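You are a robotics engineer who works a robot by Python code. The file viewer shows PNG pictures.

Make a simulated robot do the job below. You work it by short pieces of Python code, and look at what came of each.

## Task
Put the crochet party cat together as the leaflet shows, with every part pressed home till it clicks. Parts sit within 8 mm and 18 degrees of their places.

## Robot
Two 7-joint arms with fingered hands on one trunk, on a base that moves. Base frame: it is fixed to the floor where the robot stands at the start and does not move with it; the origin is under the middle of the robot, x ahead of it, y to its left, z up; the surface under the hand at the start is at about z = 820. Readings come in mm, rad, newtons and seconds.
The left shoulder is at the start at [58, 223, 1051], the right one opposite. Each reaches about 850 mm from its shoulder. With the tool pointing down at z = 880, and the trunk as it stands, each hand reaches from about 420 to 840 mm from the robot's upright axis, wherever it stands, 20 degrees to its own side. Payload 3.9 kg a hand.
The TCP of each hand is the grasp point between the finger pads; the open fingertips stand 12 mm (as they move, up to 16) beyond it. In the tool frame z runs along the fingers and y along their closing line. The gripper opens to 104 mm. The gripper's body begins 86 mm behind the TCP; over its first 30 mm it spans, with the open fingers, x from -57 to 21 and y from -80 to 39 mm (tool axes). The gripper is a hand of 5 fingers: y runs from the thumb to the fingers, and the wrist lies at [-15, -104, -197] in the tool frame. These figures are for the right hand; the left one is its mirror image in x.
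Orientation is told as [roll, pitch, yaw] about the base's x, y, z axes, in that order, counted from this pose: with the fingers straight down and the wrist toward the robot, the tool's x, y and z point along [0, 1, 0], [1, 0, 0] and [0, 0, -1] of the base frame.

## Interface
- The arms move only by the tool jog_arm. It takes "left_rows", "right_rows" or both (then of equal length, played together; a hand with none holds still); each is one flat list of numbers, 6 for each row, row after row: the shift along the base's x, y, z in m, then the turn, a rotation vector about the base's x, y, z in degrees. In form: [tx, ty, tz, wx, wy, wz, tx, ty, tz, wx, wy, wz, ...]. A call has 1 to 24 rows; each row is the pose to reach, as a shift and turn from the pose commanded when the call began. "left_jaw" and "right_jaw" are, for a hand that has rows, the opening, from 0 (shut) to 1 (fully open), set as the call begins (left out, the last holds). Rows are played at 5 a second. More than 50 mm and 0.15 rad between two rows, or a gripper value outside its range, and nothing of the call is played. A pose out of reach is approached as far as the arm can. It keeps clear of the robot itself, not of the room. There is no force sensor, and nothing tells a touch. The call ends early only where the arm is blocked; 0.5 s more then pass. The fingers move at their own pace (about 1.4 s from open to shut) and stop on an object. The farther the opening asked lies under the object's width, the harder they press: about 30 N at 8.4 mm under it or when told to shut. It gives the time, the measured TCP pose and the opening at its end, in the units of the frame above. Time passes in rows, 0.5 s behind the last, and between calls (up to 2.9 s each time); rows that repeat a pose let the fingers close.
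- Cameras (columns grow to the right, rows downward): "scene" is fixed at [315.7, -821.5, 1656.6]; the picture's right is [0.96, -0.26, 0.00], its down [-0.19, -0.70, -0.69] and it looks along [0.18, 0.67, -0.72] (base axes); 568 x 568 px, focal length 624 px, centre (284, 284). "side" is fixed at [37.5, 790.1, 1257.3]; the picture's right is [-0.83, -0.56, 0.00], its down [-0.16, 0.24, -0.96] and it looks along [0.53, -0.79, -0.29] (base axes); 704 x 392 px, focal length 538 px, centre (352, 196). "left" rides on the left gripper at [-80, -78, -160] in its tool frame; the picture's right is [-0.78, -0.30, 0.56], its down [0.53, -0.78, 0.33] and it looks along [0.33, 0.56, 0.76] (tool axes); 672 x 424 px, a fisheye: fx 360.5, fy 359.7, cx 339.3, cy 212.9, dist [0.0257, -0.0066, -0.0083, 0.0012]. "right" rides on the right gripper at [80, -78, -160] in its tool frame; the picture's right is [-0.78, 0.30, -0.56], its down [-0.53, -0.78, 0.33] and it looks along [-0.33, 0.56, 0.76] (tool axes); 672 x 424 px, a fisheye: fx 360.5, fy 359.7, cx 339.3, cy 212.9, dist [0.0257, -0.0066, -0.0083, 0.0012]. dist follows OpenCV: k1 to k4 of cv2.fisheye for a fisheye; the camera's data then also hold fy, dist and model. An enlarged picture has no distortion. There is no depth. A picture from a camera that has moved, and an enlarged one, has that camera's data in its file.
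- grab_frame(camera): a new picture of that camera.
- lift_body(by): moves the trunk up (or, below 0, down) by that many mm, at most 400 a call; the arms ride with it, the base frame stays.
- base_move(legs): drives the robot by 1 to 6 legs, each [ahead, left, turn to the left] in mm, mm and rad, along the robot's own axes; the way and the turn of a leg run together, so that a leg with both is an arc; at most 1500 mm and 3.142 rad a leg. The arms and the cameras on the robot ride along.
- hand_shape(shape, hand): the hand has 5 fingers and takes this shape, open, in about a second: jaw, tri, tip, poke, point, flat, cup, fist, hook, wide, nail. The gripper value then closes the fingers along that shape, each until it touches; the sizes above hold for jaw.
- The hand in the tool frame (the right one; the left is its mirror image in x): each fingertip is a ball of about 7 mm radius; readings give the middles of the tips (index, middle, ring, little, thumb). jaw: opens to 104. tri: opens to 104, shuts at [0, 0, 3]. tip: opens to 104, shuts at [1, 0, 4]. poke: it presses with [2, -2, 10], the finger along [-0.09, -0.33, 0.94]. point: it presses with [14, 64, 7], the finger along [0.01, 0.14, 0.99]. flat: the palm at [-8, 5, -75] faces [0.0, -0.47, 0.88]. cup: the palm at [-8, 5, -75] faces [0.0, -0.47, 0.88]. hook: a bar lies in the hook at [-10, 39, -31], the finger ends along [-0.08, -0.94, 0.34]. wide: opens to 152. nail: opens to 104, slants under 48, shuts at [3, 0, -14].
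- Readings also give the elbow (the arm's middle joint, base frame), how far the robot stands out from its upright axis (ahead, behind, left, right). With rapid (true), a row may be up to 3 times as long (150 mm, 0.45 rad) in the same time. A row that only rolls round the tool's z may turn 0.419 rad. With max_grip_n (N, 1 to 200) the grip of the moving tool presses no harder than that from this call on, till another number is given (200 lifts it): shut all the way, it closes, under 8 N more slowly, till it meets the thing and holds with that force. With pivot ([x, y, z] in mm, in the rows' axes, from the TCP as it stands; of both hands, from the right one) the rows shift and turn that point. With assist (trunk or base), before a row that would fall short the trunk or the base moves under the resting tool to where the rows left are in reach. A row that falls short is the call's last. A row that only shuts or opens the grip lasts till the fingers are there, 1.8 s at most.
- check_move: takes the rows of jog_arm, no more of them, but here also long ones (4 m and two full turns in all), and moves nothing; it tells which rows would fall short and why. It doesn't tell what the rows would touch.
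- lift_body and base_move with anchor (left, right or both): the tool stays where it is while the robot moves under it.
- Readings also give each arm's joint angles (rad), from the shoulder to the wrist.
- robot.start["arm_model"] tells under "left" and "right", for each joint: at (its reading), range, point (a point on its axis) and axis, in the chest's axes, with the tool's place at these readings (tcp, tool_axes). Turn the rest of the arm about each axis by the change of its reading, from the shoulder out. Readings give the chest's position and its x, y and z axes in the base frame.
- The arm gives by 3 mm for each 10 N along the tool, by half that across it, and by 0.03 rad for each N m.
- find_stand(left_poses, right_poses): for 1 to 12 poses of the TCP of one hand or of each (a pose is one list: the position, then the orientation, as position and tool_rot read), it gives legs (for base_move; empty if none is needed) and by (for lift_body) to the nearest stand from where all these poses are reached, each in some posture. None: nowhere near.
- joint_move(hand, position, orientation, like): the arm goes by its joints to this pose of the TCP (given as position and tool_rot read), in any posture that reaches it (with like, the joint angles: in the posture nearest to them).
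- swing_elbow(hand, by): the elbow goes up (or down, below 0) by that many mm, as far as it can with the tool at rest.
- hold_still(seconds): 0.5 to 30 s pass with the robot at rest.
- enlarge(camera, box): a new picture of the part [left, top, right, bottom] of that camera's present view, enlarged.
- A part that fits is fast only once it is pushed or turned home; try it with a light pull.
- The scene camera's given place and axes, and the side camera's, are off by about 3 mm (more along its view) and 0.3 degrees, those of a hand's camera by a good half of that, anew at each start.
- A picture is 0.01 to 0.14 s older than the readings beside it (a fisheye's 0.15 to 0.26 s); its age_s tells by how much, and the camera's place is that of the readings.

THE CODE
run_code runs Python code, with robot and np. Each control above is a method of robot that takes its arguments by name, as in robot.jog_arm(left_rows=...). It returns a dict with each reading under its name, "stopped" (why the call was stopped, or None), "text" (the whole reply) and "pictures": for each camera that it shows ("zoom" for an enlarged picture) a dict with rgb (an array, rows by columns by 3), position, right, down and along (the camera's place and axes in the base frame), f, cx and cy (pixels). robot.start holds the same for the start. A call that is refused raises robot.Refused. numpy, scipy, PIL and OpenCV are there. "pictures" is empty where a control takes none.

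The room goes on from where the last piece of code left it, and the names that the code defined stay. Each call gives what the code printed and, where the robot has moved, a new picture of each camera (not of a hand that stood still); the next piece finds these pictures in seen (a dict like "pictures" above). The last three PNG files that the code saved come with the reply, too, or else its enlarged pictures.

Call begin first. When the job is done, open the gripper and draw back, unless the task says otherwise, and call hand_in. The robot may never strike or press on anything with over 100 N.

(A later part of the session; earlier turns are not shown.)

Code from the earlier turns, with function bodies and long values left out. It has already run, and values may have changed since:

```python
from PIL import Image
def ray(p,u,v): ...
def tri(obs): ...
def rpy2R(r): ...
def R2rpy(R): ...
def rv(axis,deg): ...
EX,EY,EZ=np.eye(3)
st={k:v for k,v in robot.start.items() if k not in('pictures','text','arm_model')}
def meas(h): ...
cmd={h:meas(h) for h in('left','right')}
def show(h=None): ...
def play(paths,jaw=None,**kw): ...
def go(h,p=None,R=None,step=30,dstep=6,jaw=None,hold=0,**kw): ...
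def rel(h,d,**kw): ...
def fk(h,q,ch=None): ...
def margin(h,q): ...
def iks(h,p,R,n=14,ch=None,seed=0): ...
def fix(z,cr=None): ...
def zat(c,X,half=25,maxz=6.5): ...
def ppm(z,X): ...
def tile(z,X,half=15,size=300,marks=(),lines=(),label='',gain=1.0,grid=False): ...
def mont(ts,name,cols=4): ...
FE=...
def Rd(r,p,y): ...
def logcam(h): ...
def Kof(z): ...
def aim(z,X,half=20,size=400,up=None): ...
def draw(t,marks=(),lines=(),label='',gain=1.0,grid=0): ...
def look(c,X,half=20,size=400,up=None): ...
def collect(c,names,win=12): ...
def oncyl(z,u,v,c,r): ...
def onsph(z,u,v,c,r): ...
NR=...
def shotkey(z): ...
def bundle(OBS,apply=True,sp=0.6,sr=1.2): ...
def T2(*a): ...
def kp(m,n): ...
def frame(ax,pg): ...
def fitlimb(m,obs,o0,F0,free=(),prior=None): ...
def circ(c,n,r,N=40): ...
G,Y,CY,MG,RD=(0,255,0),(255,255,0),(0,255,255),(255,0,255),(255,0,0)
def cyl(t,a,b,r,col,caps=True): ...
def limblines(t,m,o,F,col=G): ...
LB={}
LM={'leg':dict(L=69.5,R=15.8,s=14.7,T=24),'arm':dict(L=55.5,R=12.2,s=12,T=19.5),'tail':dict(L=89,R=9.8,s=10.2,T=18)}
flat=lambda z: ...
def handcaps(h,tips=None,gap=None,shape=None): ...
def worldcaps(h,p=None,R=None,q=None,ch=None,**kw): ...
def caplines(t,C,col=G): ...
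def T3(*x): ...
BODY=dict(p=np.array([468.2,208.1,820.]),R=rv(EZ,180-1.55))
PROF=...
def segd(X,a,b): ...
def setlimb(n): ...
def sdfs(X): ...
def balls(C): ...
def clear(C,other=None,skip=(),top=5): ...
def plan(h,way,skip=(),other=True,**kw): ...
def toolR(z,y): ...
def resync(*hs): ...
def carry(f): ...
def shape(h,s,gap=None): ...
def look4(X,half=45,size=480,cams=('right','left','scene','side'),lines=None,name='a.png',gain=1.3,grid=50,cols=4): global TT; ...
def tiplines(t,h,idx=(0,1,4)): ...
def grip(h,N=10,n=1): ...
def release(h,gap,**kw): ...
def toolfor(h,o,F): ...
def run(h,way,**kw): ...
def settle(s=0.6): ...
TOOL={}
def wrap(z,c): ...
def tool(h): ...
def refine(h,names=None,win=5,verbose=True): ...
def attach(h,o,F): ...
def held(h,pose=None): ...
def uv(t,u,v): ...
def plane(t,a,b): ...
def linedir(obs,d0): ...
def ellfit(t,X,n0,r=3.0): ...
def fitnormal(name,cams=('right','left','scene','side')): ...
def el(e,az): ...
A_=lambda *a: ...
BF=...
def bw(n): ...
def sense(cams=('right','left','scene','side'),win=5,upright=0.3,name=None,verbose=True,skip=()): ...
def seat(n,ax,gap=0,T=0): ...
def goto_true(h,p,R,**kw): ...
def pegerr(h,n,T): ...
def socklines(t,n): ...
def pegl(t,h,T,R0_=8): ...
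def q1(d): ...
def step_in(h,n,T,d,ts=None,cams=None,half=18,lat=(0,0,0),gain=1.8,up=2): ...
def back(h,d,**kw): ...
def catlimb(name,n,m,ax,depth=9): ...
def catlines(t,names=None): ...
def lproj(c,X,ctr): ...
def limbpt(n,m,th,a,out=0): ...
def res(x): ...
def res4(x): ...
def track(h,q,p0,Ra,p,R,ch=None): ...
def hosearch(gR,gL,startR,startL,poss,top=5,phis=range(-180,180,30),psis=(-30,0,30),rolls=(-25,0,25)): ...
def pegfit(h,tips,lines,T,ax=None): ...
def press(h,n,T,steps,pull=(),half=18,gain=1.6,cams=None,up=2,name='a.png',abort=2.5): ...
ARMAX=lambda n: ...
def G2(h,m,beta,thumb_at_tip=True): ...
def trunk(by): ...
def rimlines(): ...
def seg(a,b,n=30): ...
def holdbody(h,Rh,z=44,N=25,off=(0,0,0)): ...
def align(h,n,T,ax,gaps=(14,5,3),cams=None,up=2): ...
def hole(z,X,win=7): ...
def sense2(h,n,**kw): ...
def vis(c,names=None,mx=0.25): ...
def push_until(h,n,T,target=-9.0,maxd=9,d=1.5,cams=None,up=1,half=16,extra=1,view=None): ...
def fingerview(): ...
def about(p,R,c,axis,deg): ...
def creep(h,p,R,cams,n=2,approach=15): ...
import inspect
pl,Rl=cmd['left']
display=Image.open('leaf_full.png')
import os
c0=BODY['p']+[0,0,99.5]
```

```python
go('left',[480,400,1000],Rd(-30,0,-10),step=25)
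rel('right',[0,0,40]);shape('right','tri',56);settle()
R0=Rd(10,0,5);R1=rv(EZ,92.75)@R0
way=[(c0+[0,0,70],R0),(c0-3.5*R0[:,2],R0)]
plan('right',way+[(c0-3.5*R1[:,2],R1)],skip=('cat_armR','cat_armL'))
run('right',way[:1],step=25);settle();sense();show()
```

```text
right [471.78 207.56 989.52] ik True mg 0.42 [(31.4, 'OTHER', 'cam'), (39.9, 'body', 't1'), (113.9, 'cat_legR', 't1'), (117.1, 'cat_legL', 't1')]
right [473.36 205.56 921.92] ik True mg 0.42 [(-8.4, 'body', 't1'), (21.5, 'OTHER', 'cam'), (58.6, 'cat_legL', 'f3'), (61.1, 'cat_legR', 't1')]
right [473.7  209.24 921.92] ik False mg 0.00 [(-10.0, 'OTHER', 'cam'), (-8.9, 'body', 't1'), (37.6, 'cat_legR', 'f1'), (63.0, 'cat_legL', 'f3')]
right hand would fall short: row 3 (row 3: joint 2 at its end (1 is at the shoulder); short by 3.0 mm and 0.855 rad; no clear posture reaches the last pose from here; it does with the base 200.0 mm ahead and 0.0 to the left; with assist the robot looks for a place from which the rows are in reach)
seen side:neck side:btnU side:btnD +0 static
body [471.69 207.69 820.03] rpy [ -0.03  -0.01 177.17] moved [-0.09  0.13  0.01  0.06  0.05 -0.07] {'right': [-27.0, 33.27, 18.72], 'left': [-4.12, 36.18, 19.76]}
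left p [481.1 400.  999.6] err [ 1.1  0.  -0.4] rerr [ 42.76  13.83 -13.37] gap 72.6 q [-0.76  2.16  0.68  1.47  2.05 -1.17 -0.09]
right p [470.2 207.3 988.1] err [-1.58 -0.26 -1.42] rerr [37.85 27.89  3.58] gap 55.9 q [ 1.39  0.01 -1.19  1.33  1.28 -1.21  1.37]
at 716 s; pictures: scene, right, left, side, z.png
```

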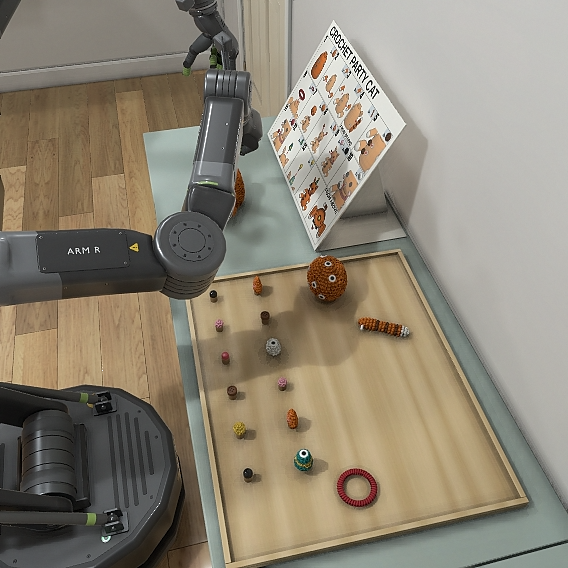

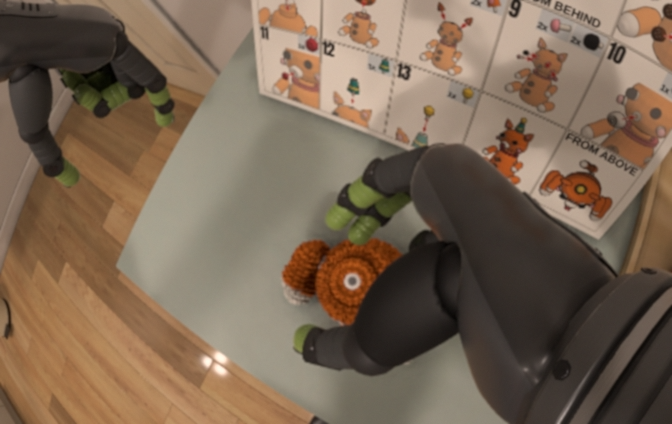

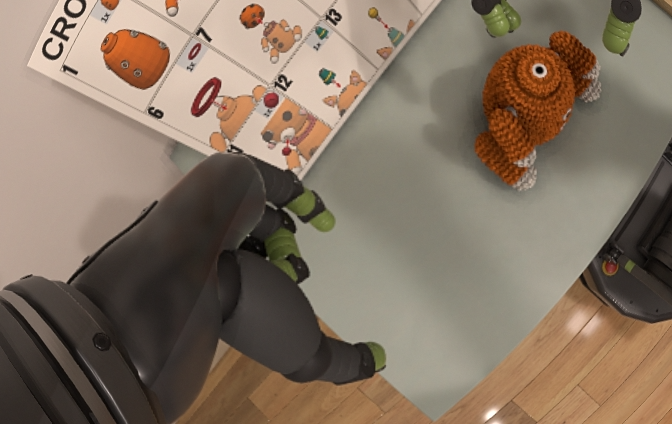

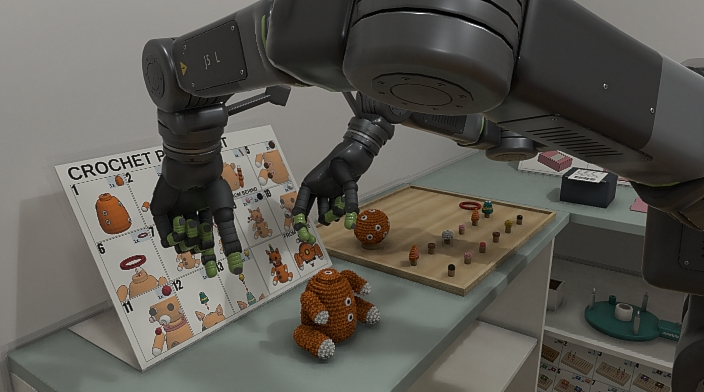

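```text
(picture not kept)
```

```python
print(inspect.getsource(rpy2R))
R0=np.array([[0,1,0],[1,0,0],[0,0,-1.]])
import types,dis
def used_globals():
    S=set()
    def walk(co):
        for ins in dis.get_instructions(co):
            if ins.opname=='LOAD_GLOBAL': S.add(ins.argval)
        for k in co.co_consts:
            if isinstance(k,types.CodeType): walk(k)
    for k,v in list(globals().items()):
        if isinstance(v,types.FunctionType) and v.__globals__ is globals(): walk(v.__code__)
    return sorted(k for k in S if k in globals() and not callable(globals()[k]) and not isinstance(globals()[k],types.ModuleType))
print(used_globals())
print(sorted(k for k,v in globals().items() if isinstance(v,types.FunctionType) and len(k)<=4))
show();print([np.degrees(R2rpy(meas(h)[1])) for h in cmd],list(cmd))
```

```text
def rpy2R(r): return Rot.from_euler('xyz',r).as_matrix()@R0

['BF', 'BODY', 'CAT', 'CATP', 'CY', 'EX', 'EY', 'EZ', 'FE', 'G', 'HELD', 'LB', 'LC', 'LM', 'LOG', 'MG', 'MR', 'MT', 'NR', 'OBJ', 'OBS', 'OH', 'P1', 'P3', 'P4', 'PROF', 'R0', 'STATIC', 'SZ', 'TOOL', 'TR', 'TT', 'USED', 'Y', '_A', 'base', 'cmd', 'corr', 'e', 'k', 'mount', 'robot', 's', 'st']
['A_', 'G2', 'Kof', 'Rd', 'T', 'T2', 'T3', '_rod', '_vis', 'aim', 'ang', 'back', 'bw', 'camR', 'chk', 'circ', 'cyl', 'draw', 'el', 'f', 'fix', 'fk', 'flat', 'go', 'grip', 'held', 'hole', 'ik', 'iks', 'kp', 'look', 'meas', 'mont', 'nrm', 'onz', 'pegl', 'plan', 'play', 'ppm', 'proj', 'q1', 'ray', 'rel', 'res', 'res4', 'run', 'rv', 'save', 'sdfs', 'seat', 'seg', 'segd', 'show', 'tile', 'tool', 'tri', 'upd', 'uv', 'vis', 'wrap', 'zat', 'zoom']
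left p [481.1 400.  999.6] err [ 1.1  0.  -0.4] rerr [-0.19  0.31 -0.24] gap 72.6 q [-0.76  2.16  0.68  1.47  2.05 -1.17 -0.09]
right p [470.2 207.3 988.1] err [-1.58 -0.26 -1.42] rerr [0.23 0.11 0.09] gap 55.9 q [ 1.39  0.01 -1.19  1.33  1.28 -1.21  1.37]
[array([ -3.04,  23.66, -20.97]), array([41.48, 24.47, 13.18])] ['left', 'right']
at 716 s; pictures: none, as the robot has not moved
```

```python
_GUARD={k:np.array(globals()[k],float).copy() for k in ('R0','EX','EY','EZ','TR','LC','PROF','G','Y','CY','MG')}
_play=play
def play(paths,jaw=None,**kw):
    for k_,v_ in _GUARD.items(): assert np.array_equal(np.array(globals()[k_],float),v_),k_
    return _play(paths,jaw,**kw)
TOOL.clear();sense()
c0=BODY['p']+[0,0,99.5]
plan('left',[([480,420,1000],Rd(-30,0,-10))])
for roll,y0 in((10,-10),(10,0),(0,0),(20,-10)):
    Ra_=Rd(roll,0,y0);Rb_=rv(EZ,92.75)@Ra_
    print(roll,y0);plan('right',[(c0+[0,0,70],Ra_),(c0-3.5*Ra_[:,2],Ra_),(c0-3.5*Rb_[:,2],Rb_)],skip=('cat_armR','cat_armL'),other=None)
```

```text
seen right:neck left:neck side:neck side:btnU side:btnD +0 static
body [471.46 208.04 820.25] rpy [ -0.02   0.02 177.2 ] moved [-0.23  0.35  0.22 -0.01 -0.02  0.03] {'right': [1.13, -1.21, -0.93], 'left': [1.55, 0.85, -0.02]}
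left [ 480.  420. 1000.] ik True mg 0.35 [(148.7, 'cat_armR', 't0'), (152.5, 'OTHER', 'f0'), (152.8, 'leaflet', 'f0'), (155.2, 'table', 't0')]
every row is in reach
10 -10
right [471.46 208.04 989.75] ik True mg 0.17 [(42.7, 'body', 't1'), (117.9, 'cat_legL', 't1'), (118.1, 'cat_legR', 't1'), (141.5, 'table', 't1')]
right [471.36 207.45 923.2 ] ik True mg 0.17 [(8.2, 'body', 't1'), (69.4, 'cat_legL', 't1'), (72.8, 'cat_legR', 't4'), (89.8, 'table', 't1')]
right [472.07 207.97 923.2 ] ik True mg 0.22 [(8.2, 'body', 't1'), (54.5, 'cat_legR', 't1'), (55.2, 'cat_legL', 't4'), (89.8, 'table', 't1')]
every row is in reach
10 0
right [471.46 208.04 989.75] ik True mg 0.22 [(43.8, 'body', 't1'), (118.8, 'cat_legR', 't1'), (119.1, 'cat_legL', 't1'), (142.4, 'table', 't1')]
right [471.46 207.44 923.2 ] ik True mg 0.23 [(8.2, 'body', 't1'), (73.1, 'cat_legL', 't1'), (75.0, 'cat_legR', 't0'), (89.8, 'table', 't1')]
right [472.07 208.07 923.2 ] ik True mg 0.19 [(8.2, 'body', 't1'), (53.3, 'cat_legR', 't1'), (55.2, 'cat_legL', 't4'), (89.8, 'table', 't1')]
every row is in reach
0 0
right [471.46 208.04 989.75] ik True mg 0.11 [(43.1, 'body', 't1'), (118.1, 'cat_legR', 't1'), (118.4, 'cat_legL', 't1'), (141.8, 'table', 't1')]
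right [471.46 208.04 923.25] ik True mg 0.11 [(9.4, 'body', 't1'), (73.9, 'cat_legL', 't4'), (73.9, 'cat_legR', 't0'), (91.4, 'table', 't1')]
right [471.46 208.04 923.25] ik True mg 0.17 [(9.4, 'body', 't1'), (54.9, 'cat_legR', 't1'), (55.3, 'cat_legL', 't4'), (91.4, 'table', 't1')]
every row is in reach
20 -10
right [471.46 208.04 989.75] ik True mg 0.26 [(43.6, 'body', 't1'), (118.5, 'cat_legL', 't1'), (118.9, 'cat_legR', 't1'), (142.2, 'table', 't1')]
right [471.26 206.86 923.04] ik True mg 0.27 [(7.0, 'body', 't1'), (68.5, 'cat_legL', 't1'), (72.8, 'cat_legR', 't4'), (88.3, 'table', 't1')]
right [472.65 207.89 923.04] ik True mg 0.19 [(7.0, 'body', 't1'), (53.0, 'cat_legR', 't1'), (55.1, 'cat_legL', 't4'), (88.3, 'table', 't1')]
every row is in reach
at 716 s; pictures: scene, side, z.png
```

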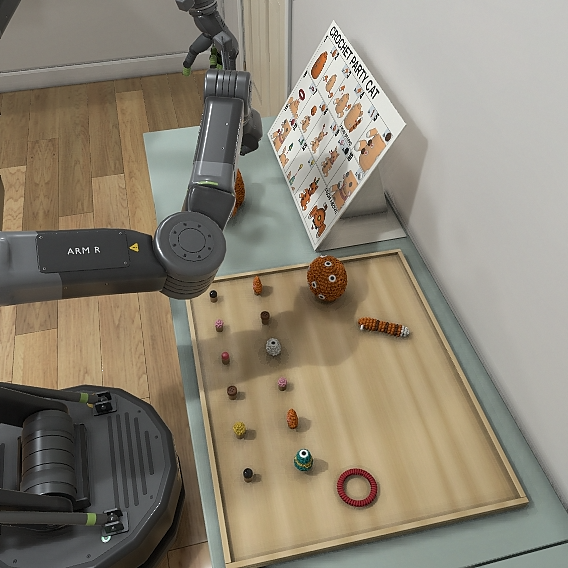

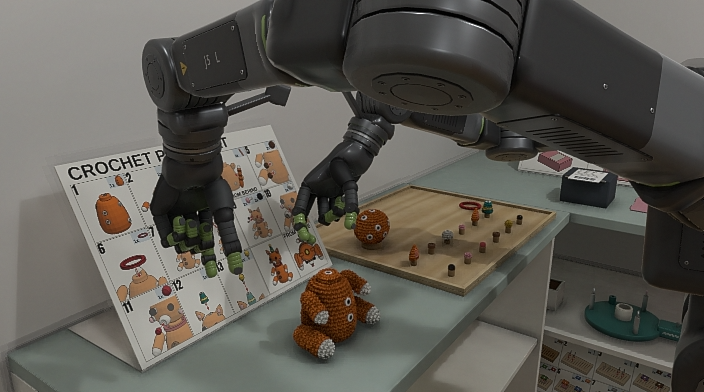

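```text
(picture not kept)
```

```python
go('left',[480,420,1000],Rd(-30,0,-10),step=25)
Ra_=Rd(10,0,-4);go('right',c0+[0,0,60],Ra_,step=20);settle();sense(verbose=False)
c0=BODY['p']+[0,0,97.3]
creep('right',c0-3.5*Ra_[:,2],Ra_,cams=('right','left','side'),n=1,approach=20)
look4(c0,half=45,size=420,cams=('right','left','side'),lines=lambda t:tiplines(t,'right'))
```

```text
err [-0.06 -0.84 -0.4 ]
final err [-0.31 -0.9  -0.6 ]
at 726 s; pictures: scene, right, left, side, z.png, a.png
```

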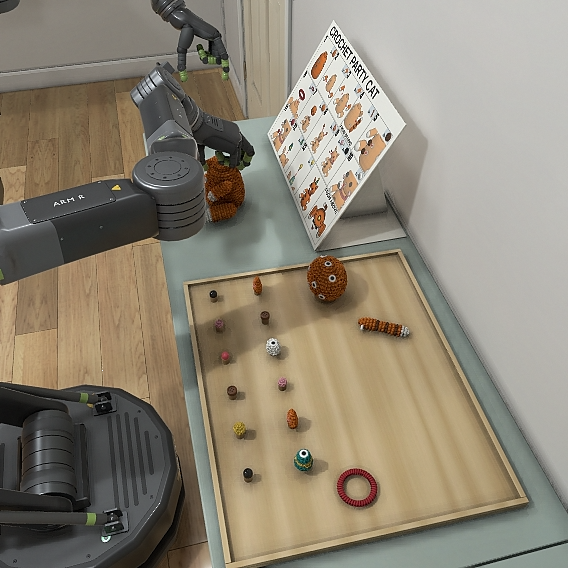

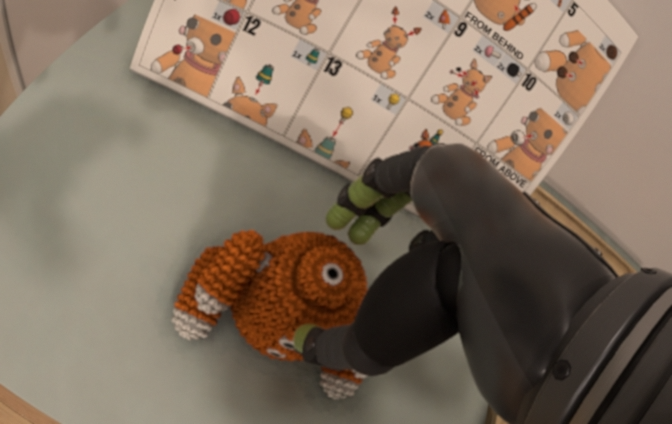

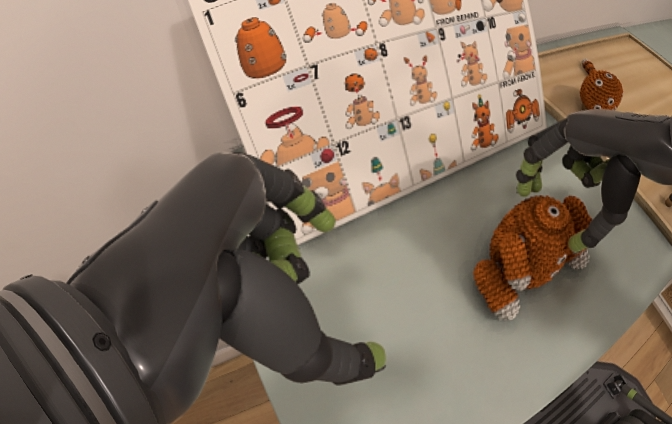

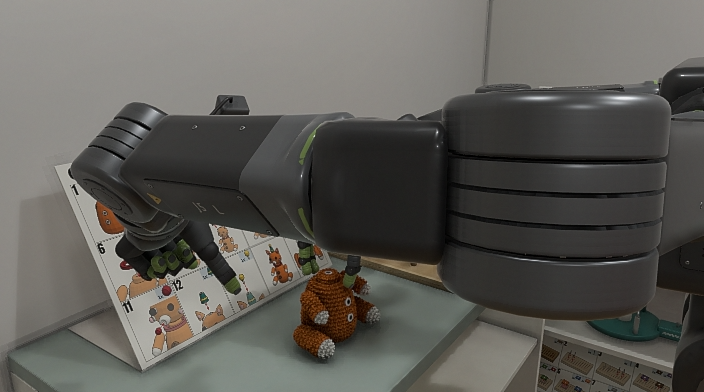

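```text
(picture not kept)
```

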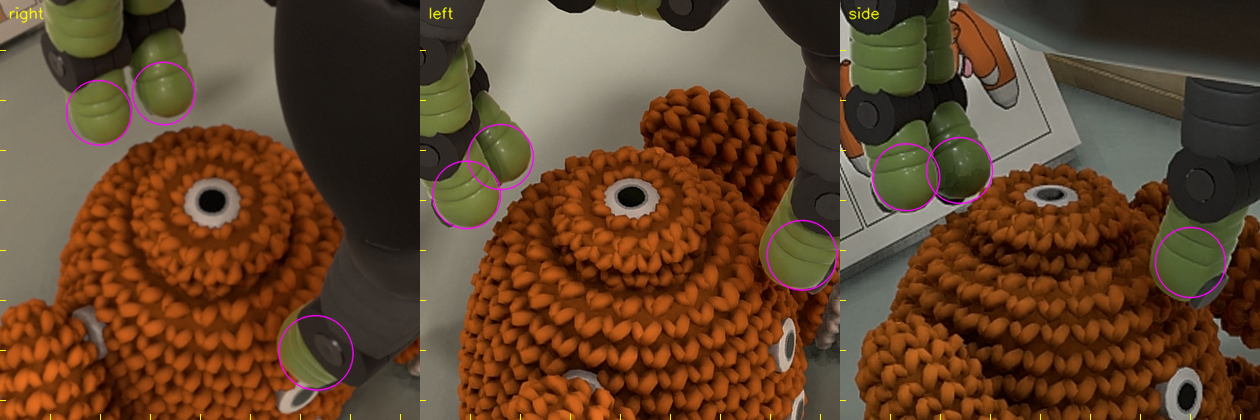

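```python
rel('right',[0,0.7,0]);grip('right',5);grip('right',14);settle();sense(cams=('right','left','side'),upright=1)
def turnbody(h,deg,step=4):
    p_,R_=cmd[h];c_=BODY['p']+BODY['R']@[0,0,60]+(p_-tool(h)[0]);n_=int(np.ceil(abs(deg)/step))
    play({h:[about(p_,R_,c_,EZ,deg*(i+1)/n_) for i in range(n_)]});settle()
    BODY['R']=rv(EZ,deg)@BODY['R']
turnbody('right',30);sense(upright=1,win=6);show('right')
look4(BODY['p']+[0,0,55],half=85,size=420,lines=lambda t:catlines(t))
```

```text
right gap 34.7 [[9.3, 21.9, 4.2], [-8.3, 30.5, 4.0], [-25.5, -7.3, -58.0], [-35.7, -7.7, -64.2], [0.2, -23.7, 2.9]]
right gap 34.3 [[8.7, 20.7, 3.6], [-9.7, 30.0, 3.3], [-25.3, -6.0, -60.0], [-37.2, -6.8, -65.7], [0.2, -23.7, 2.9]]
seen right:neck right:btnU right:btnD left:neck left:btnU side:btnU side:btnD +3 static
body [471.78 208.03 820.09] rpy [ -0.13   0.09 177.59] moved [ 0.21  0.69 -0.01  0.1  -0.08  1.08] {'right': [0.96, -1.06, 1.66], 'left': [0.9, 0.25, -0.45]}
seen right:neck right:btnU left:neck scene:neck +2 static
body [471.28 208.26 820.09] rpy [  -0.01    0.17 -158.83] moved [-0.5   0.23 -0.   -0.07 -0.12 -6.41] {'right': [0.61, -1.32, 2.23], 'left': [0.71, 0.32, -0.6]}
right p [469.6 208.6 921.5] err [-0.11 -0.4   1.84] rerr [ 0.16  0.25 -0.11] gap 33.6 q [ 1.54 -0.06 -1.58  1.43  0.96 -1.12  1.22]
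at 733 s; pictures: scene, right, side, z.png, a.png
```

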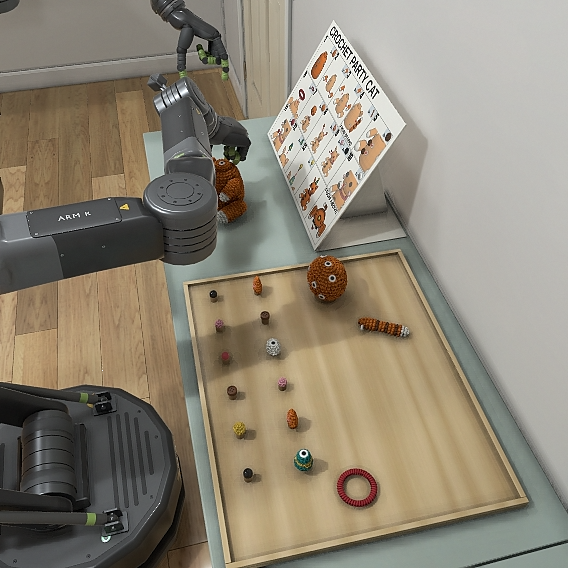

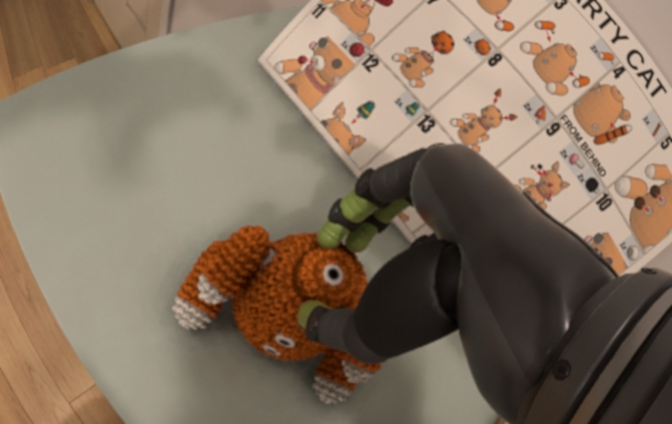

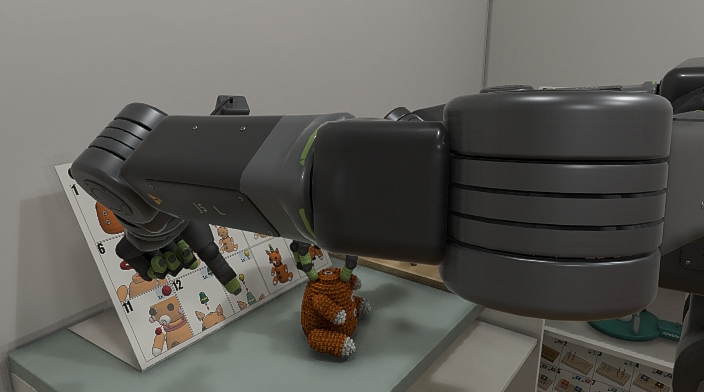

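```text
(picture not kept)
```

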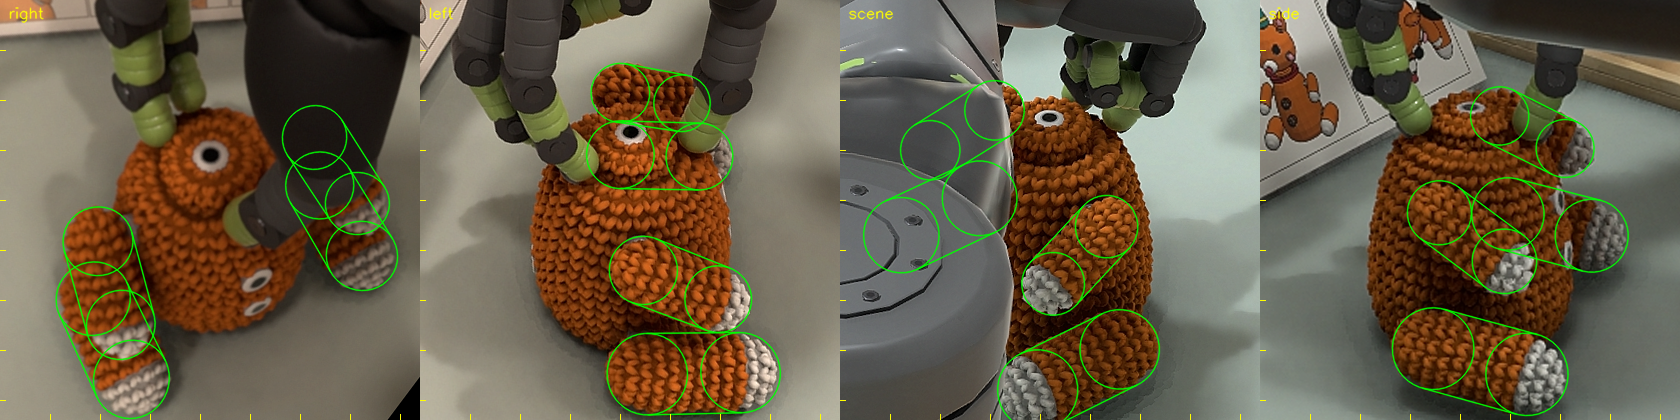

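```python
release('right',52);rel('right',[0,0,3.2]);settle();grip('right',5);grip('right',14);settle();sense(upright=1,win=6)
turnbody('right',32);sense(upright=1,win=7);show('right')
look4(BODY['p']+[0,0,55],half=85,size=420,lines=lambda t:catlines(t))
```

```text
right gap 30.2 [[9.3, 19.6, 3.6], [-7.3, 28.2, 3.7], [-24.8, -7.3, -62.7], [-36.5, -5.9, -67.9], [-0.1, -22.0, 3.3]]
right gap 31.0 [[8.7, 19.8, 3.7], [-9.1, 28.0, 3.6], [-24.5, -4.8, -65.3], [-37.3, -5.4, -70.7], [0.3, -22.4, 3.2]]
seen right:neck right:btnU left:neck scene:neck +2 static
body [471.   207.69 820.09] rpy [   0.      0.32 -157.45] moved [-0.28 -0.56 -0.    0.04 -0.15  1.38] {'right': [1.07, -1.12, -0.21], 'left': [0.94, 0.27, -0.72]}
seen right:neck right:btnU left:neck +0 static
body [471.73 208.85 820.33] rpy [   0.      0.49 -123.48] moved [ 0.73  1.16  0.24  0.14 -0.1   1.97] {'right': [0.61, -0.95, -0.81], 'left': [0.13, 0.16, -0.71]}
right p [470.  209.  921.8] err [ 0.47 -0.01 -1.06] rerr [ 0.29  0.32 -0.08] gap 27.1 q [ 1.5  -0.02 -1.5   1.27  1.39 -0.93  0.35]
at 742 s; pictures: scene, right, side, z.png, a.png
```

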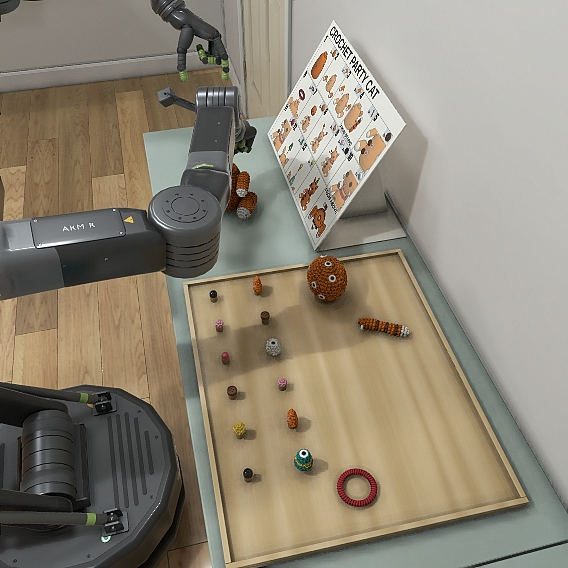

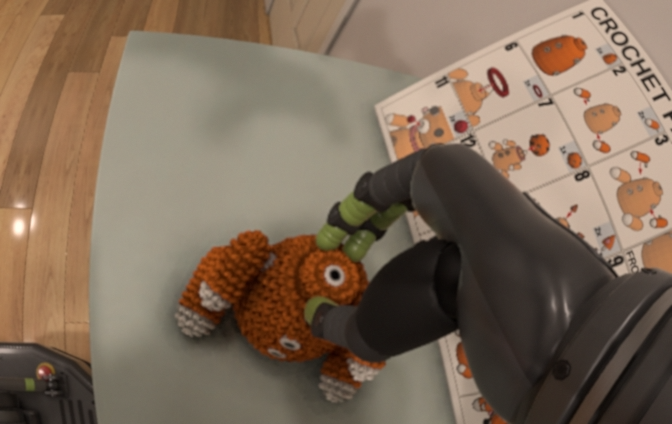

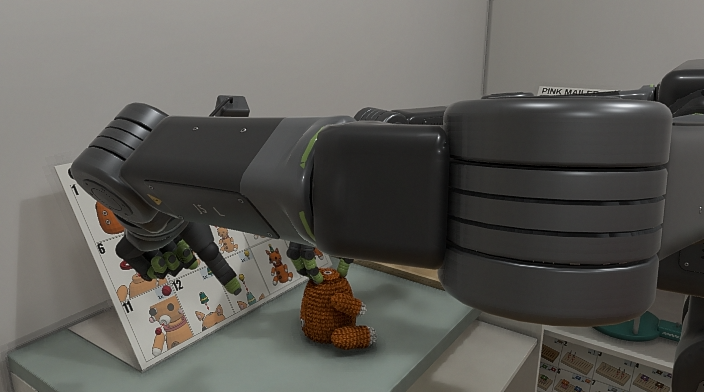

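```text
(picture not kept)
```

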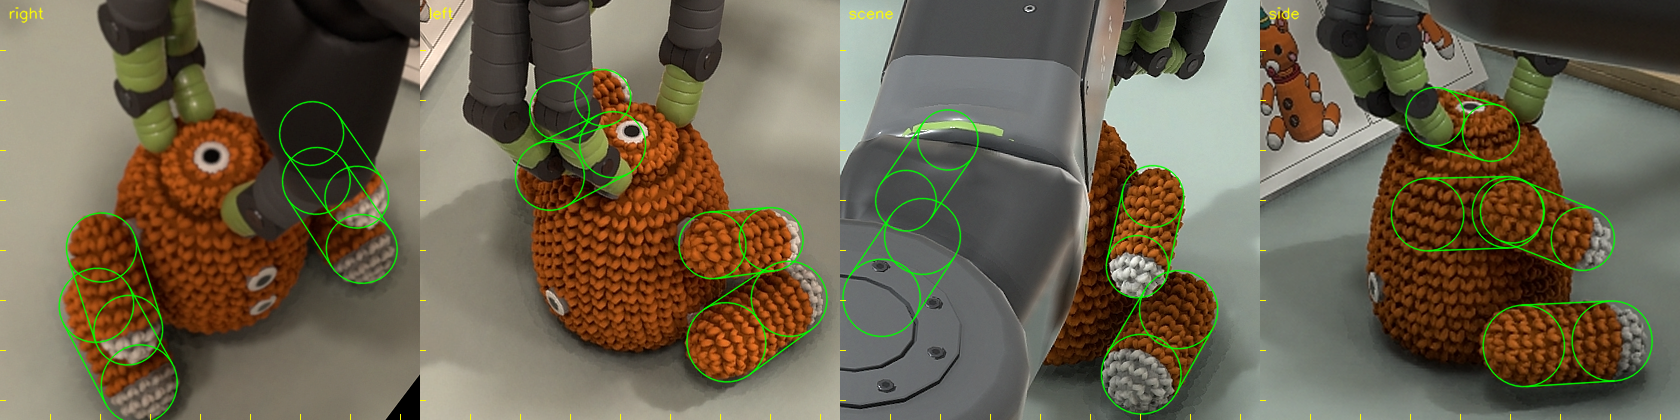

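```python
p_,R_=cmd['right'];plan('right',[about(p_,R_,BODY['p'],EZ,33)],skip=('body','cat_armR','cat_armL'))
turnbody('right',33);sense(upright=1,win=7);show('right')
release('right',56);settle();back('right',20,step=8);rel('right',[0,-10,50],step=15);settle();sense(win=7)
look4(BODY['p']+[0,0,55],half=85,size=420,lines=lambda t:catlines(t))
```

```text
right [469.8  207.78 922.86] ik True mg 0.22 [(61.4, 'cat_legR', 't0'), (67.7, 'cat_legL', 't4'), (91.6, 'table', 't1'), (138.5, 'leaflet', 'f3')]
every row is in reach
seen right:neck right:btnU scene:btnD +0 static
body [470.89 208.76 819.72] rpy [  0.16  -0.03 -94.99] moved [-0.85 -0.09 -0.61 -0.52 -0.13 -4.52] {'right': [-0.57, -0.86, 0.05], 'left': [0.03, -0.24, -0.38]}
right p [469.  207.5 922.1] err [-0.95 -0.85 -0.76] rerr [ 0.24  0.37 -0.07] gap 27.1 q [ 1.5  -0.17 -1.44  0.86  1.88 -1.14 -0.61]
seen right:neck right:btnU left:neck scene:btnU scene:btnD side:neck +0 static
body [470.51 208.41 820.06] rpy [ -0.01   0.01 -93.96] moved [-0.37 -0.35  0.34  0.05  0.17  1.03] {'right': [-0.18, -1.22, 0.83], 'left': [0.84, 0.55, -0.85]}
at 750 s; pictures: scene, right, side, z.png, a.png
```

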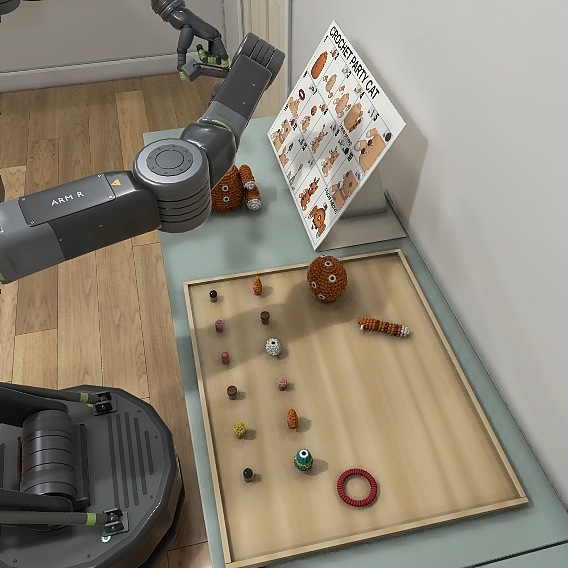

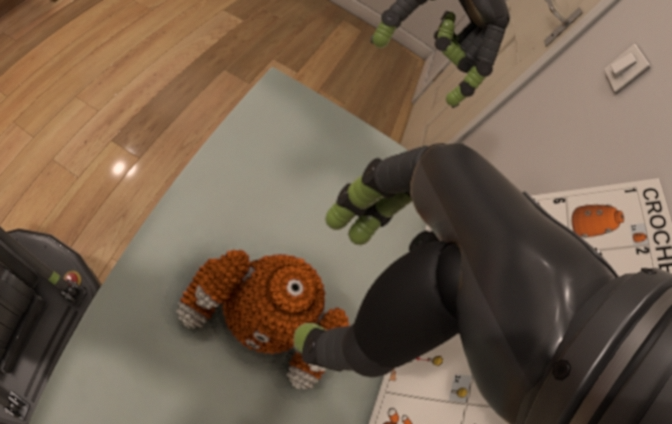

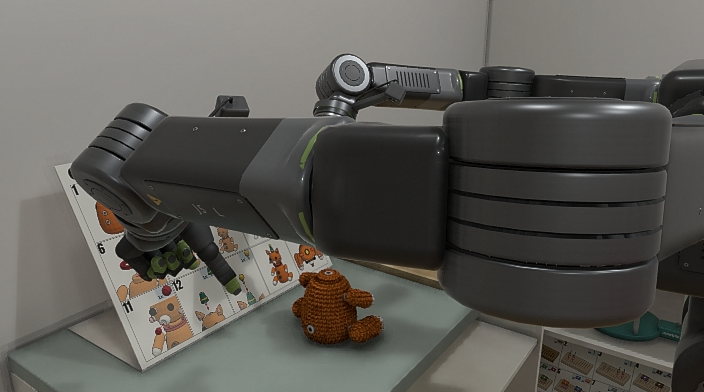

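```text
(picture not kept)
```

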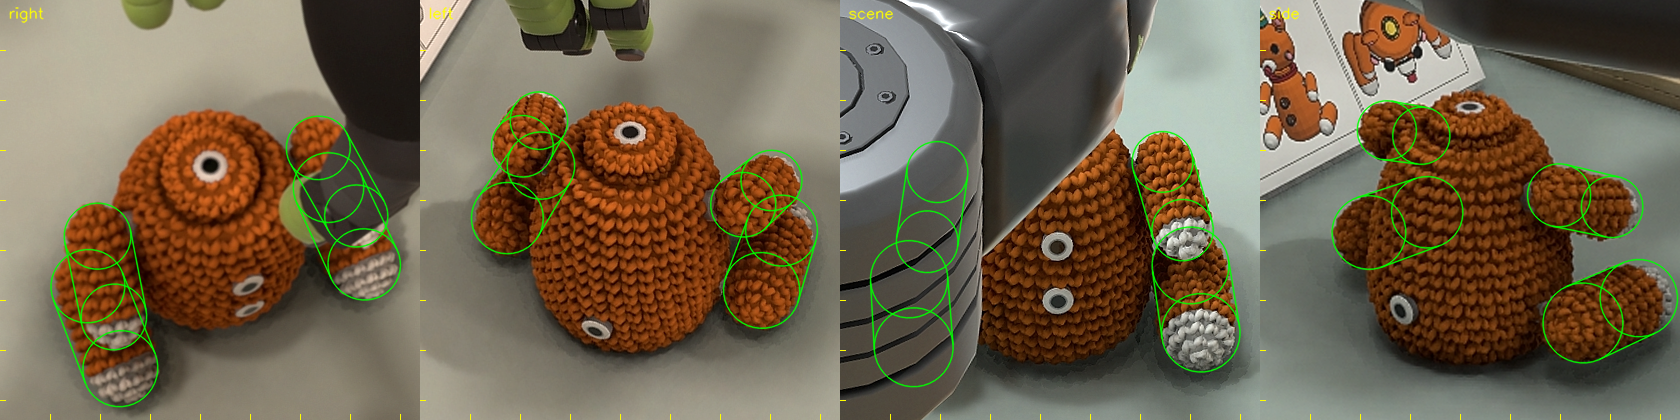

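```python
Xs=BODY['p']+BODY['R']@[-42.9,0,26];ob_=[];ts_=[]
for c in('left','side'):
    t=look(c,Xs,16,300,EZ);hh=hole(t,Xs,6);ob_.append((t,hh[0],hh[1]));ts_.append(draw(t,marks=[(hh[:2],G)],label=c))
Xs,e_=tri(ob_);print(Xs,e_,BODY['R'].T@(Xs-BODY['p']))
for t,u,v in ob_:
    o_,d_=ray(t,u,v);o_,d_=BODY['R'].T@(o_-BODY['p']),BODY['R'].T@d_;print('on mid plane',o_-d_*o_[1]/d_[1])
FE['tail']=Xs;NR['tail']=-BODY['R'][:,0];fitnormal('tail',('left','side'))
mont(ts_,'a.png');print(LB['tail'],LM['tail'])
```

```text
[473.53 250.67 846.69] [0.07 0.07] [-42.37   0.08  26.63]
on mid plane [-42.41   0.    26.82]
on mid plane [-42.56   0.    26.72]
tail 2 n [0.03 1.   0.04] elev 2.4 az 88.1 r 3.48 rms 0.35
(array([ 635.65, -192.47,  832.4 ]), array([[ 0.81, -0.58,  0.03],
       [-0.58, -0.81, -0.05],
       [ 0.06,  0.02, -1.  ]])) {'L': 89, 'R': 9.8, 's': 10.2, 'T': 18}
at 750 s; pictures: a.png
```

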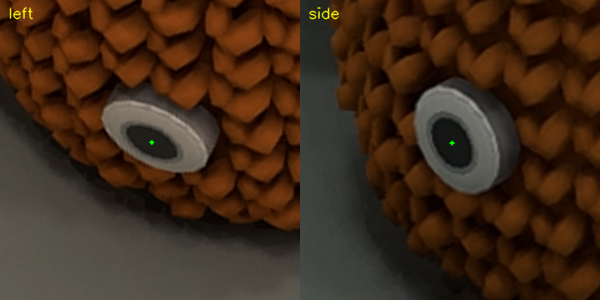

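```python
BF['tail']=(A_(-42.55,0,26.7),el(1,180));FE['tail'],NR['tail']=bw('tail')
mt=LM['tail'];TAILAX=A_(0,-np.sin(np.radians(18)),np.cos(np.radians(18)))
def gLt(gam,a=3):
    g=np.radians(gam);R=toolR(A_(-np.sin(g),np.cos(g),0),EZ);return A_(a,0,0)-3.5*R[:,2],R
def gRt(a,tilt=0):
    R=rv(EY,tilt)@toolR(EZ,-EY);return A_(a,0,0)-3.5*R[:,2],R
for a in(50,58,64):
  for tilt in(0,-20):
    for gam in (30,40):
        gR,gL=gRt(a,tilt),gLt(gam)
        CR=worldcaps('right',*gR,gap=16,shape='tri');o_=[]
        for gap in(16,45):
            X_,r_,n_=balls(worldcaps('left',*gL,gap=gap,shape='tip'));D_=np.array([segd(X_,a_,b_)-rr for a_,b_,rr,n in CR])-r_
            i,j=np.unravel_index(D_.argmin(),D_.shape);o_.append((round(D_.min(),1),CR[i][3],n_[j]))
        print(a,tilt,gam,gR[1][:,2].round(2),o_)
ot,Ft=seat('tail',BODY['R']@TAILAX,-9,mt['T'])
for gam in(25,30,35,40,45):
    gL=gLt(gam);p,R=ot+Ft@gL[0],Ft@gL[1];qs=iks('left',p,R)
    print(gam,p,np.degrees(R2rpy(R)),clear(worldcaps('left',p,R,qs[0],gap=16,shape='tip'),top=4),qs[0],margin('left',qs[0]),fk('left',qs[0])[2][3])
```

```text
50 0 30 [0. 0. 1.] [(np.float64(-13.3), 'f0', 'th'), (np.float64(-16.0), 'f0', 'th')]
50 0 40 [0. 0. 1.] [(np.float64(-21.7), 'f0', 'th'), (np.float64(-24.4), 'f0', 'th')]
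50 -20 30 [-0.34  0.    0.94] [(np.float64(-3.6), 'f0', 'th'), (np.float64(-4.2), 'f0', 'th')]
50 -20 40 [-0.34  0.    0.94] [(np.float64(-13.3), 'f0', 'th'), (np.float64(-14.6), 'f0', 'th')]
58 0 30 [0. 0. 1.] [(np.float64(-7.3), 'f0', 'th'), (np.float64(-8.7), 'f0', 'th')]
58 0 40 [0. 0. 1.] [(np.float64(-16.2), 'f0', 'th'), (np.float64(-18.9), 'f0', 'th')]
58 -20 30 [-0.34  0.    0.94] [(np.float64(3.3), 'f0', 'th'), (np.float64(2.7), 'f0', 'th')]
58 -20 40 [-0.34  0.    0.94] [(np.float64(-7.4), 'f0', 'th'), (np.float64(-8.6), 'f0', 'th')]
64 0 30 [0. 0. 1.] [(np.float64(-3.0), 'f0', 'th'), (np.float64(-4.1), 'f0', 'th')]
64 0 40 [0. 0. 1.] [(np.float64(-12.7), 'f0', 'th'), (np.float64(-14.6), 'f0', 'th')]
64 -20 30 [-0.34  0.    0.94] [(np.float64(8.3), 'f0', 'th'), (np.float64(7.8), 'f0', 'th')]
64 -20 40 [-0.34  0.    0.94] [(np.float64(-3.3), 'f0', 'th'), (np.float64(-4.2), 'f0', 'th')]
25 [472.92 263.01 851.24] [-63.94 -17.99  -4.29] [(3.7, 'body', 't0'), (9.9, 'table', 'f3'), (44.2, 'cat_legR', 't4'), (46.2, 'cat_legL', 't0')] [ 0.94  1.23 -1.52  1.54  0.41  0.65  1.77] 0.9766530371574211 [ 128.56  528.87 1063.27]
30 [472.82 262.87 851.49] [-58.94 -17.99  -4.29] [(3.7, 'body', 't0'), (14.8, 'table', 'f3'), (44.1, 'cat_legR', 't4'), (46.2, 'cat_legL', 't0')] [ 1.    1.26 -1.57  1.61  0.42  0.54  1.72] 0.9041074752941292 [ 123.8   533.21 1074.36]
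35 [472.73 262.71 851.73] [-53.94 -17.99  -4.29] [(3.7, 'body', 't0'), (17.3, 'table', 't4'), (44.1, 'cat_legR', 't4'), (46.2, 'cat_legL', 't0')] [ 1.04  1.29 -1.59  1.68  0.42  0.43  1.68] 0.834020776800315 [ 118.81  536.63 1083.16]
40 [472.64 262.53 851.96] [-48.94 -17.99  -4.29] [(3.7, 'body', 't0'), (17.4, 'table', 't4'), (44.1, 'cat_legR', 't4'), (46.2, 'cat_legL', 't0')] [ 0.88  1.31 -1.37  1.75  0.21  0.3   1.81] 0.7665116023880303 [ 105.68  538.87 1076.93]
45 [472.56 262.32 852.17] [-43.94 -17.99  -4.29] [(3.7, 'body', 't4'), (17.4, 'table', 't4'), (44.0, 'cat_legR', 't4'), (46.2, 'cat_legL', 't0')] [ 0.77  1.32 -1.22  1.81 -0.08  0.18  2.04] 0.7018659944458505 [  97.6   540.19 1074.32]
at 750 s; pictures: none, as the robot has not moved
```

```python
def gLt(gam,a=4,b=-1.5):
    g=np.radians(gam);R=toolR(A_(-np.sin(g),np.cos(g),0),EZ);return A_(a,b,0)-3.5*R[:,2],R
def hh_(gR,gapR,shR,gL,gapsL=(16,40),shL='tip'):
    CR=worldcaps('right',*gR,gap=gapR,shape=shR);o_=[]
    for gap in gapsL:
        X_,r_,n_=balls(worldcaps('left',*gL,gap=gap,shape=shL));D_=np.array([segd(X_,a_,b_)-rr for a_,b_,rr,n in CR])-r_
        i,j=np.unravel_index(D_.argmin(),D_.shape);o_.append((round(float(D_.min()),1),CR[i][3],n_[j]))
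    return o_
o0,F0=LB['tail'];F0=frame([F0[0,0],F0[1,0],0],[F0[0,1],F0[1,1],0]);o0=A_(o0[0],o0[1],836.2)
gL=gLt(30)
for a in(45,55):
  for tilt in(-30,-40,-50):
    gR=gRt(a,tilt);p,R=o0+F0@gR[0],F0@gR[1];qs=iks('right',p,R)
    print('tip',a,tilt,hh_(gR,16,'tip',gL),np.degrees(R2rpy(R)).round(0),clear(worldcaps('right',p,R,qs[0] if qs else None,gap=40,shape='tip'),skip=('tail',),top=3),margin('right',qs[0]) if qs else None)
for tau in(0,20,35):
    R=toolR(A_(0,-np.sin(np.radians(tau)),np.cos(np.radians(tau))),EX);gR=(A_(mt['L']/2-mt['s'],0,0)-3.5*R[:,2],R);p,R=o0+F0@gR[0],F0@gR[1];qs=iks('right',p,R)
    print('e2e',tau,hh_(gR,84,'tip',gL),np.degrees(R2rpy(R)).round(0),clear(worldcaps('right',p,R,qs[0] if qs else None,gap=104,shape='tip'),skip=('tail',),top=3),margin('right',qs[0]) if qs else None)
```

```text
tip 45 -30 [(1.1, 'f0', 'th'), (0.6, 'f0', 'th')] [30.  0. 55.] [(2.6, 'tray', 't4'), (8.6, 'table', 't4'), (14.3, 'rim', 'f3')] None
tip 45 -40 [(4.9, 'f0', 'th'), (5.9, 'f0', 'th')] [40.  0. 55.] [(2.6, 'tray', 't4'), (5.8, 'rim', 'f3'), (6.0, 'wall', 'wr')] None
tip 45 -50 [(8.1, 'f0', 'th'), (10.6, 'f0', 'th')] [50.  0. 55.] [(-13.3, 'wall', 'wr'), (-4.3, 'rim', 'f3'), (-0.4, 'tray', 'f3')] None
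tip 55 -30 [(9.5, 'f0', 'th'), (9.4, 'f0', 'th')] [30.  0. 55.] [(2.6, 'tray', 't4'), (8.6, 'table', 't4'), (9.0, 'rim', 'f3')] None
tip 55 -40 [(13.3, 'f0', 'th'), (14.3, 'f0', 'th')] [40.  0. 55.] [(-2.5, 'wall', 'wr'), (-0.4, 'rim', 'f3'), (2.6, 'tray', 't4')] None
tip 55 -50 [(15.8, 'f0', 'th'), (18.1, 'f0', 'th')] [50.  0. 55.] [(-21.7, 'wall', 'wr'), (-9.0, 'rim', 'f3'), (-0.4, 'tray', 'f3')] None
e2e 0 [(0.5, 'th', 't4'), (-1.1, 'th', 't4')] [  0.   0. -35.] [(2.7, 'tray', 't0'), (8.7, 'table', 't0'), (21.7, 'head', 'th')] 0.7038730876977932
e2e 20 [(2.2, 'th', 't4'), (1.9, 'th', 't4')] [ 20.   0. -35.] [(2.7, 'tray', 't4'), (8.7, 'table', 't4'), (27.1, 'rim', 't0')] 0.8828384694525451
e2e 35 [(4.4, 'th', 't4'), (5.7, 'th', 't4')] [ 35.  -0. -35.] [(2.6, 'tray', 't4'), (8.6, 'table', 't4'), (27.1, 'rim', 't0')] 1.063527278307183
at 750 s; pictures: none, as the robot has not moved
```

```python
gL=gLt(30,4.5)
for tau in(40,45,50):
    R=toolR(A_(0,-np.sin(np.radians(tau)),np.cos(np.radians(tau))),EX);gR=(A_(mt['L']/2-mt['s'],0,0)-3.5*R[:,2],R);p,R=o0+F0@gR[0],F0@gR[1];qs=iks('right',p,R)
    print('e2e',tau,hh_(gR,84,'tip',gL),np.degrees(R2rpy(R)).round(0),clear(worldcaps('right',p,R,qs[0] if qs else None,gap=104,shape='tip'),skip=('tail',),top=4),qs[0])
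tau=45;R=toolR(A_(0,-np.sin(np.radians(tau)),np.cos(np.radians(tau))),EX);gR=(A_(mt['L']/2-mt['s'],0,0)-3.5*R[:,2],R);pR,RR_=o0+F0@gR[0],F0@gR[1]
way=[([480,80,1020],Rd(20,0,30)),(pR+[-20,-30,110],RR_)]
qR=plan('right',way)
pL,RL_=ot+Ft@gL[0],Ft@gL[1];qL=plan('left',[(pL+[0,60,80],RL_)])
HO=hosearch(gR,gL,(way[-1][0],RR_,qR),(pL+[0,60,80],RL_,qL),[(520,20,1080),(520,20,1150)])
```

```text
e2e 40 [(5.7, 'th', 't4'), (7.5, 'th', 't4')] [ 40.   0. -35.] [(2.6, 'tray', 't4'), (8.6, 'table', 't4'), (27.1, 'rim', 't0'), (31.2, 'head', 't4')] [ 0.86  0.66 -0.85  1.44  0.49 -0.84  1.57]
e2e 45 [(6.6, 'th', 't4'), (8.9, 'th', 't4')] [ 45.   0. -35.] [(2.6, 'tray', 't4'), (8.6, 'table', 't4'), (27.1, 'rim', 't0'), (31.2, 'head', 't4')] [ 0.77  0.64 -0.74  1.45  0.47 -0.77  1.54]
e2e 50 [(7.2, 't4', 't4'), (10.3, 'th', 't4')] [ 50.   0. -35.] [(-0.4, 'tray', 'f3'), (5.6, 'table', 'f3'), (27.1, 'rim', 't0'), (31.3, 'head', 't4')] [ 0.68  0.6  -0.63  1.44  0.48 -0.69  1.49]
right [ 480.   80. 1020.] ik True mg 0.37 [(63.4, 'body', 't1'), (80.2, 'cat_armL', 't1'), (87.6, 'cat_armR', 't0'), (130.7, 'cat_legL', 't1')]
right [ 642.19 -244.33  948.67] ik True mg 0.67 [(54.1, 'head', 't4'), (94.7, 'tail', 't1'), (106.3, 'tray', 't1'), (107.0, 'wall', 'f0')]
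every row is in reach
left [472.46 324.38 932.94] ik True mg 0.00 [(82.4, 'OTHER', 't0'), (84.6, 'body', 't4'), (89.7, 'table', 't4'), (95.7, 'cat_armR', 't4')]
left hand would fall short: row 1 (row 1: joint 1, 5 at its end (1 is at the shoulder); short by 48.0 mm and 0.244 rad; another posture of the arm reaches the last pose; with assist the robot looks for a place from which the rows are in reach)
1.35 ((520, 20, 1080), 0, -30, -25) R [ 32. -23.   2.] [ 1.88  0.61 -1.69  1.94  0.68 -0.84  1.83] L [-87.  63. -28.] [ 1.42  0.5  -1.07  1.19  2.12 -1.42  1.47]
1.61 ((520, 20, 1080), 30, 0, -25) R [44.  1. 17.] [ 1.86  0.56 -1.7   1.53  1.91 -0.65  0.85] L [ 168.   88. -114.] [ 1.41  0.55 -1.08  1.29  2.13 -1.43  2.07]
1.65 ((520, 20, 1080), 0, 0, 0) R [ 58. -35.  20.] [ 1.6   0.73 -1.61  1.69  0.38  0.14  1.92] L [-42.  53.  41.] [ 1.5   0.58 -1.06  1.68  1.5  -1.44  2.32]
1.69 ((520, 20, 1150), 0, -30, -25) R [ 32. -23.   2.] [ 2.02  0.6  -1.65  1.88  0.92 -0.85  1.7 ] L [-87.  63. -28.] [ 1.53  0.47 -1.02  1.14  2.14 -1.51  1.56]
1.85 ((520, 20, 1150), 0, 0, -25) R [ 32. -23.  32.] [ 2.    0.61 -1.71  1.59  2.01 -0.46  0.41] L [-87.  63.   2.] [ 1.47  0.72 -1.04  1.7   1.79 -1.07  2.26]
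at 750 s; pictures: scene, side
```

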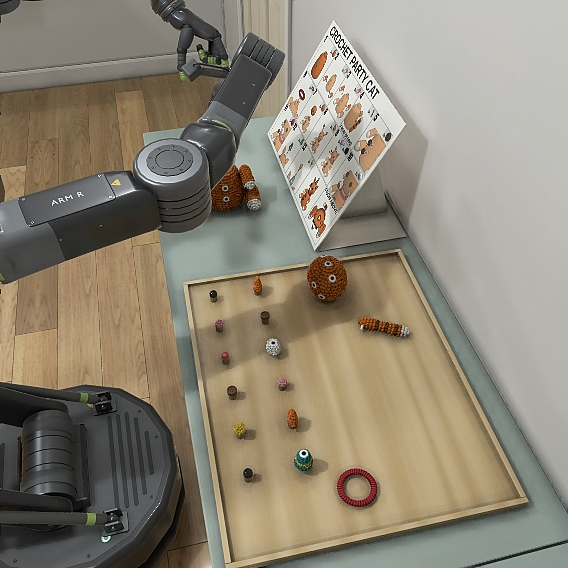

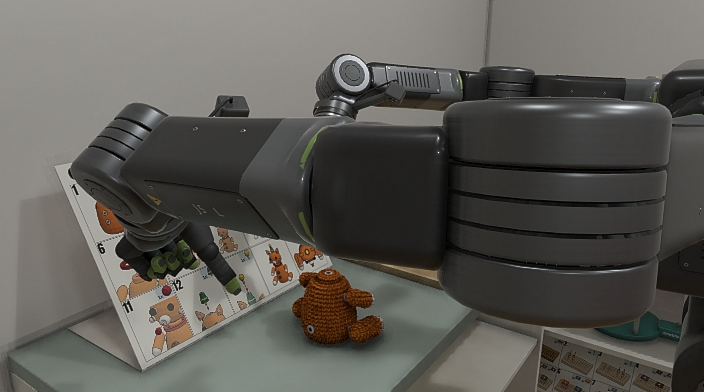

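```python
run('right',way,step=30);shape('right','tip',104);settle();show('right');refine('right')
print(st['right_fingertips'])
look4(o0+F0[:,0]*34,half=55,size=520,cams=('right','scene','side'),lines=lambda t:limblines(t,mt,o0,F0))
```

```text
right p [ 642.3 -245.2  947.6] err [ 0.11 -0.87 -1.07] rerr [-0.04 -0.11  0.05] gap 101.9 q [ 1.56  0.97 -1.7   1.66  0.72 -0.66  2.05]
[[-0.2, 57.3, 2.8], [-9.3, -3.6, -47.0], [-24.8, -7.1, -54.0], [-36.4, -9.2, -61.8], [0.4, -59.1, 2.1]]
at 758 s; pictures: scene, right, side, a.png
```

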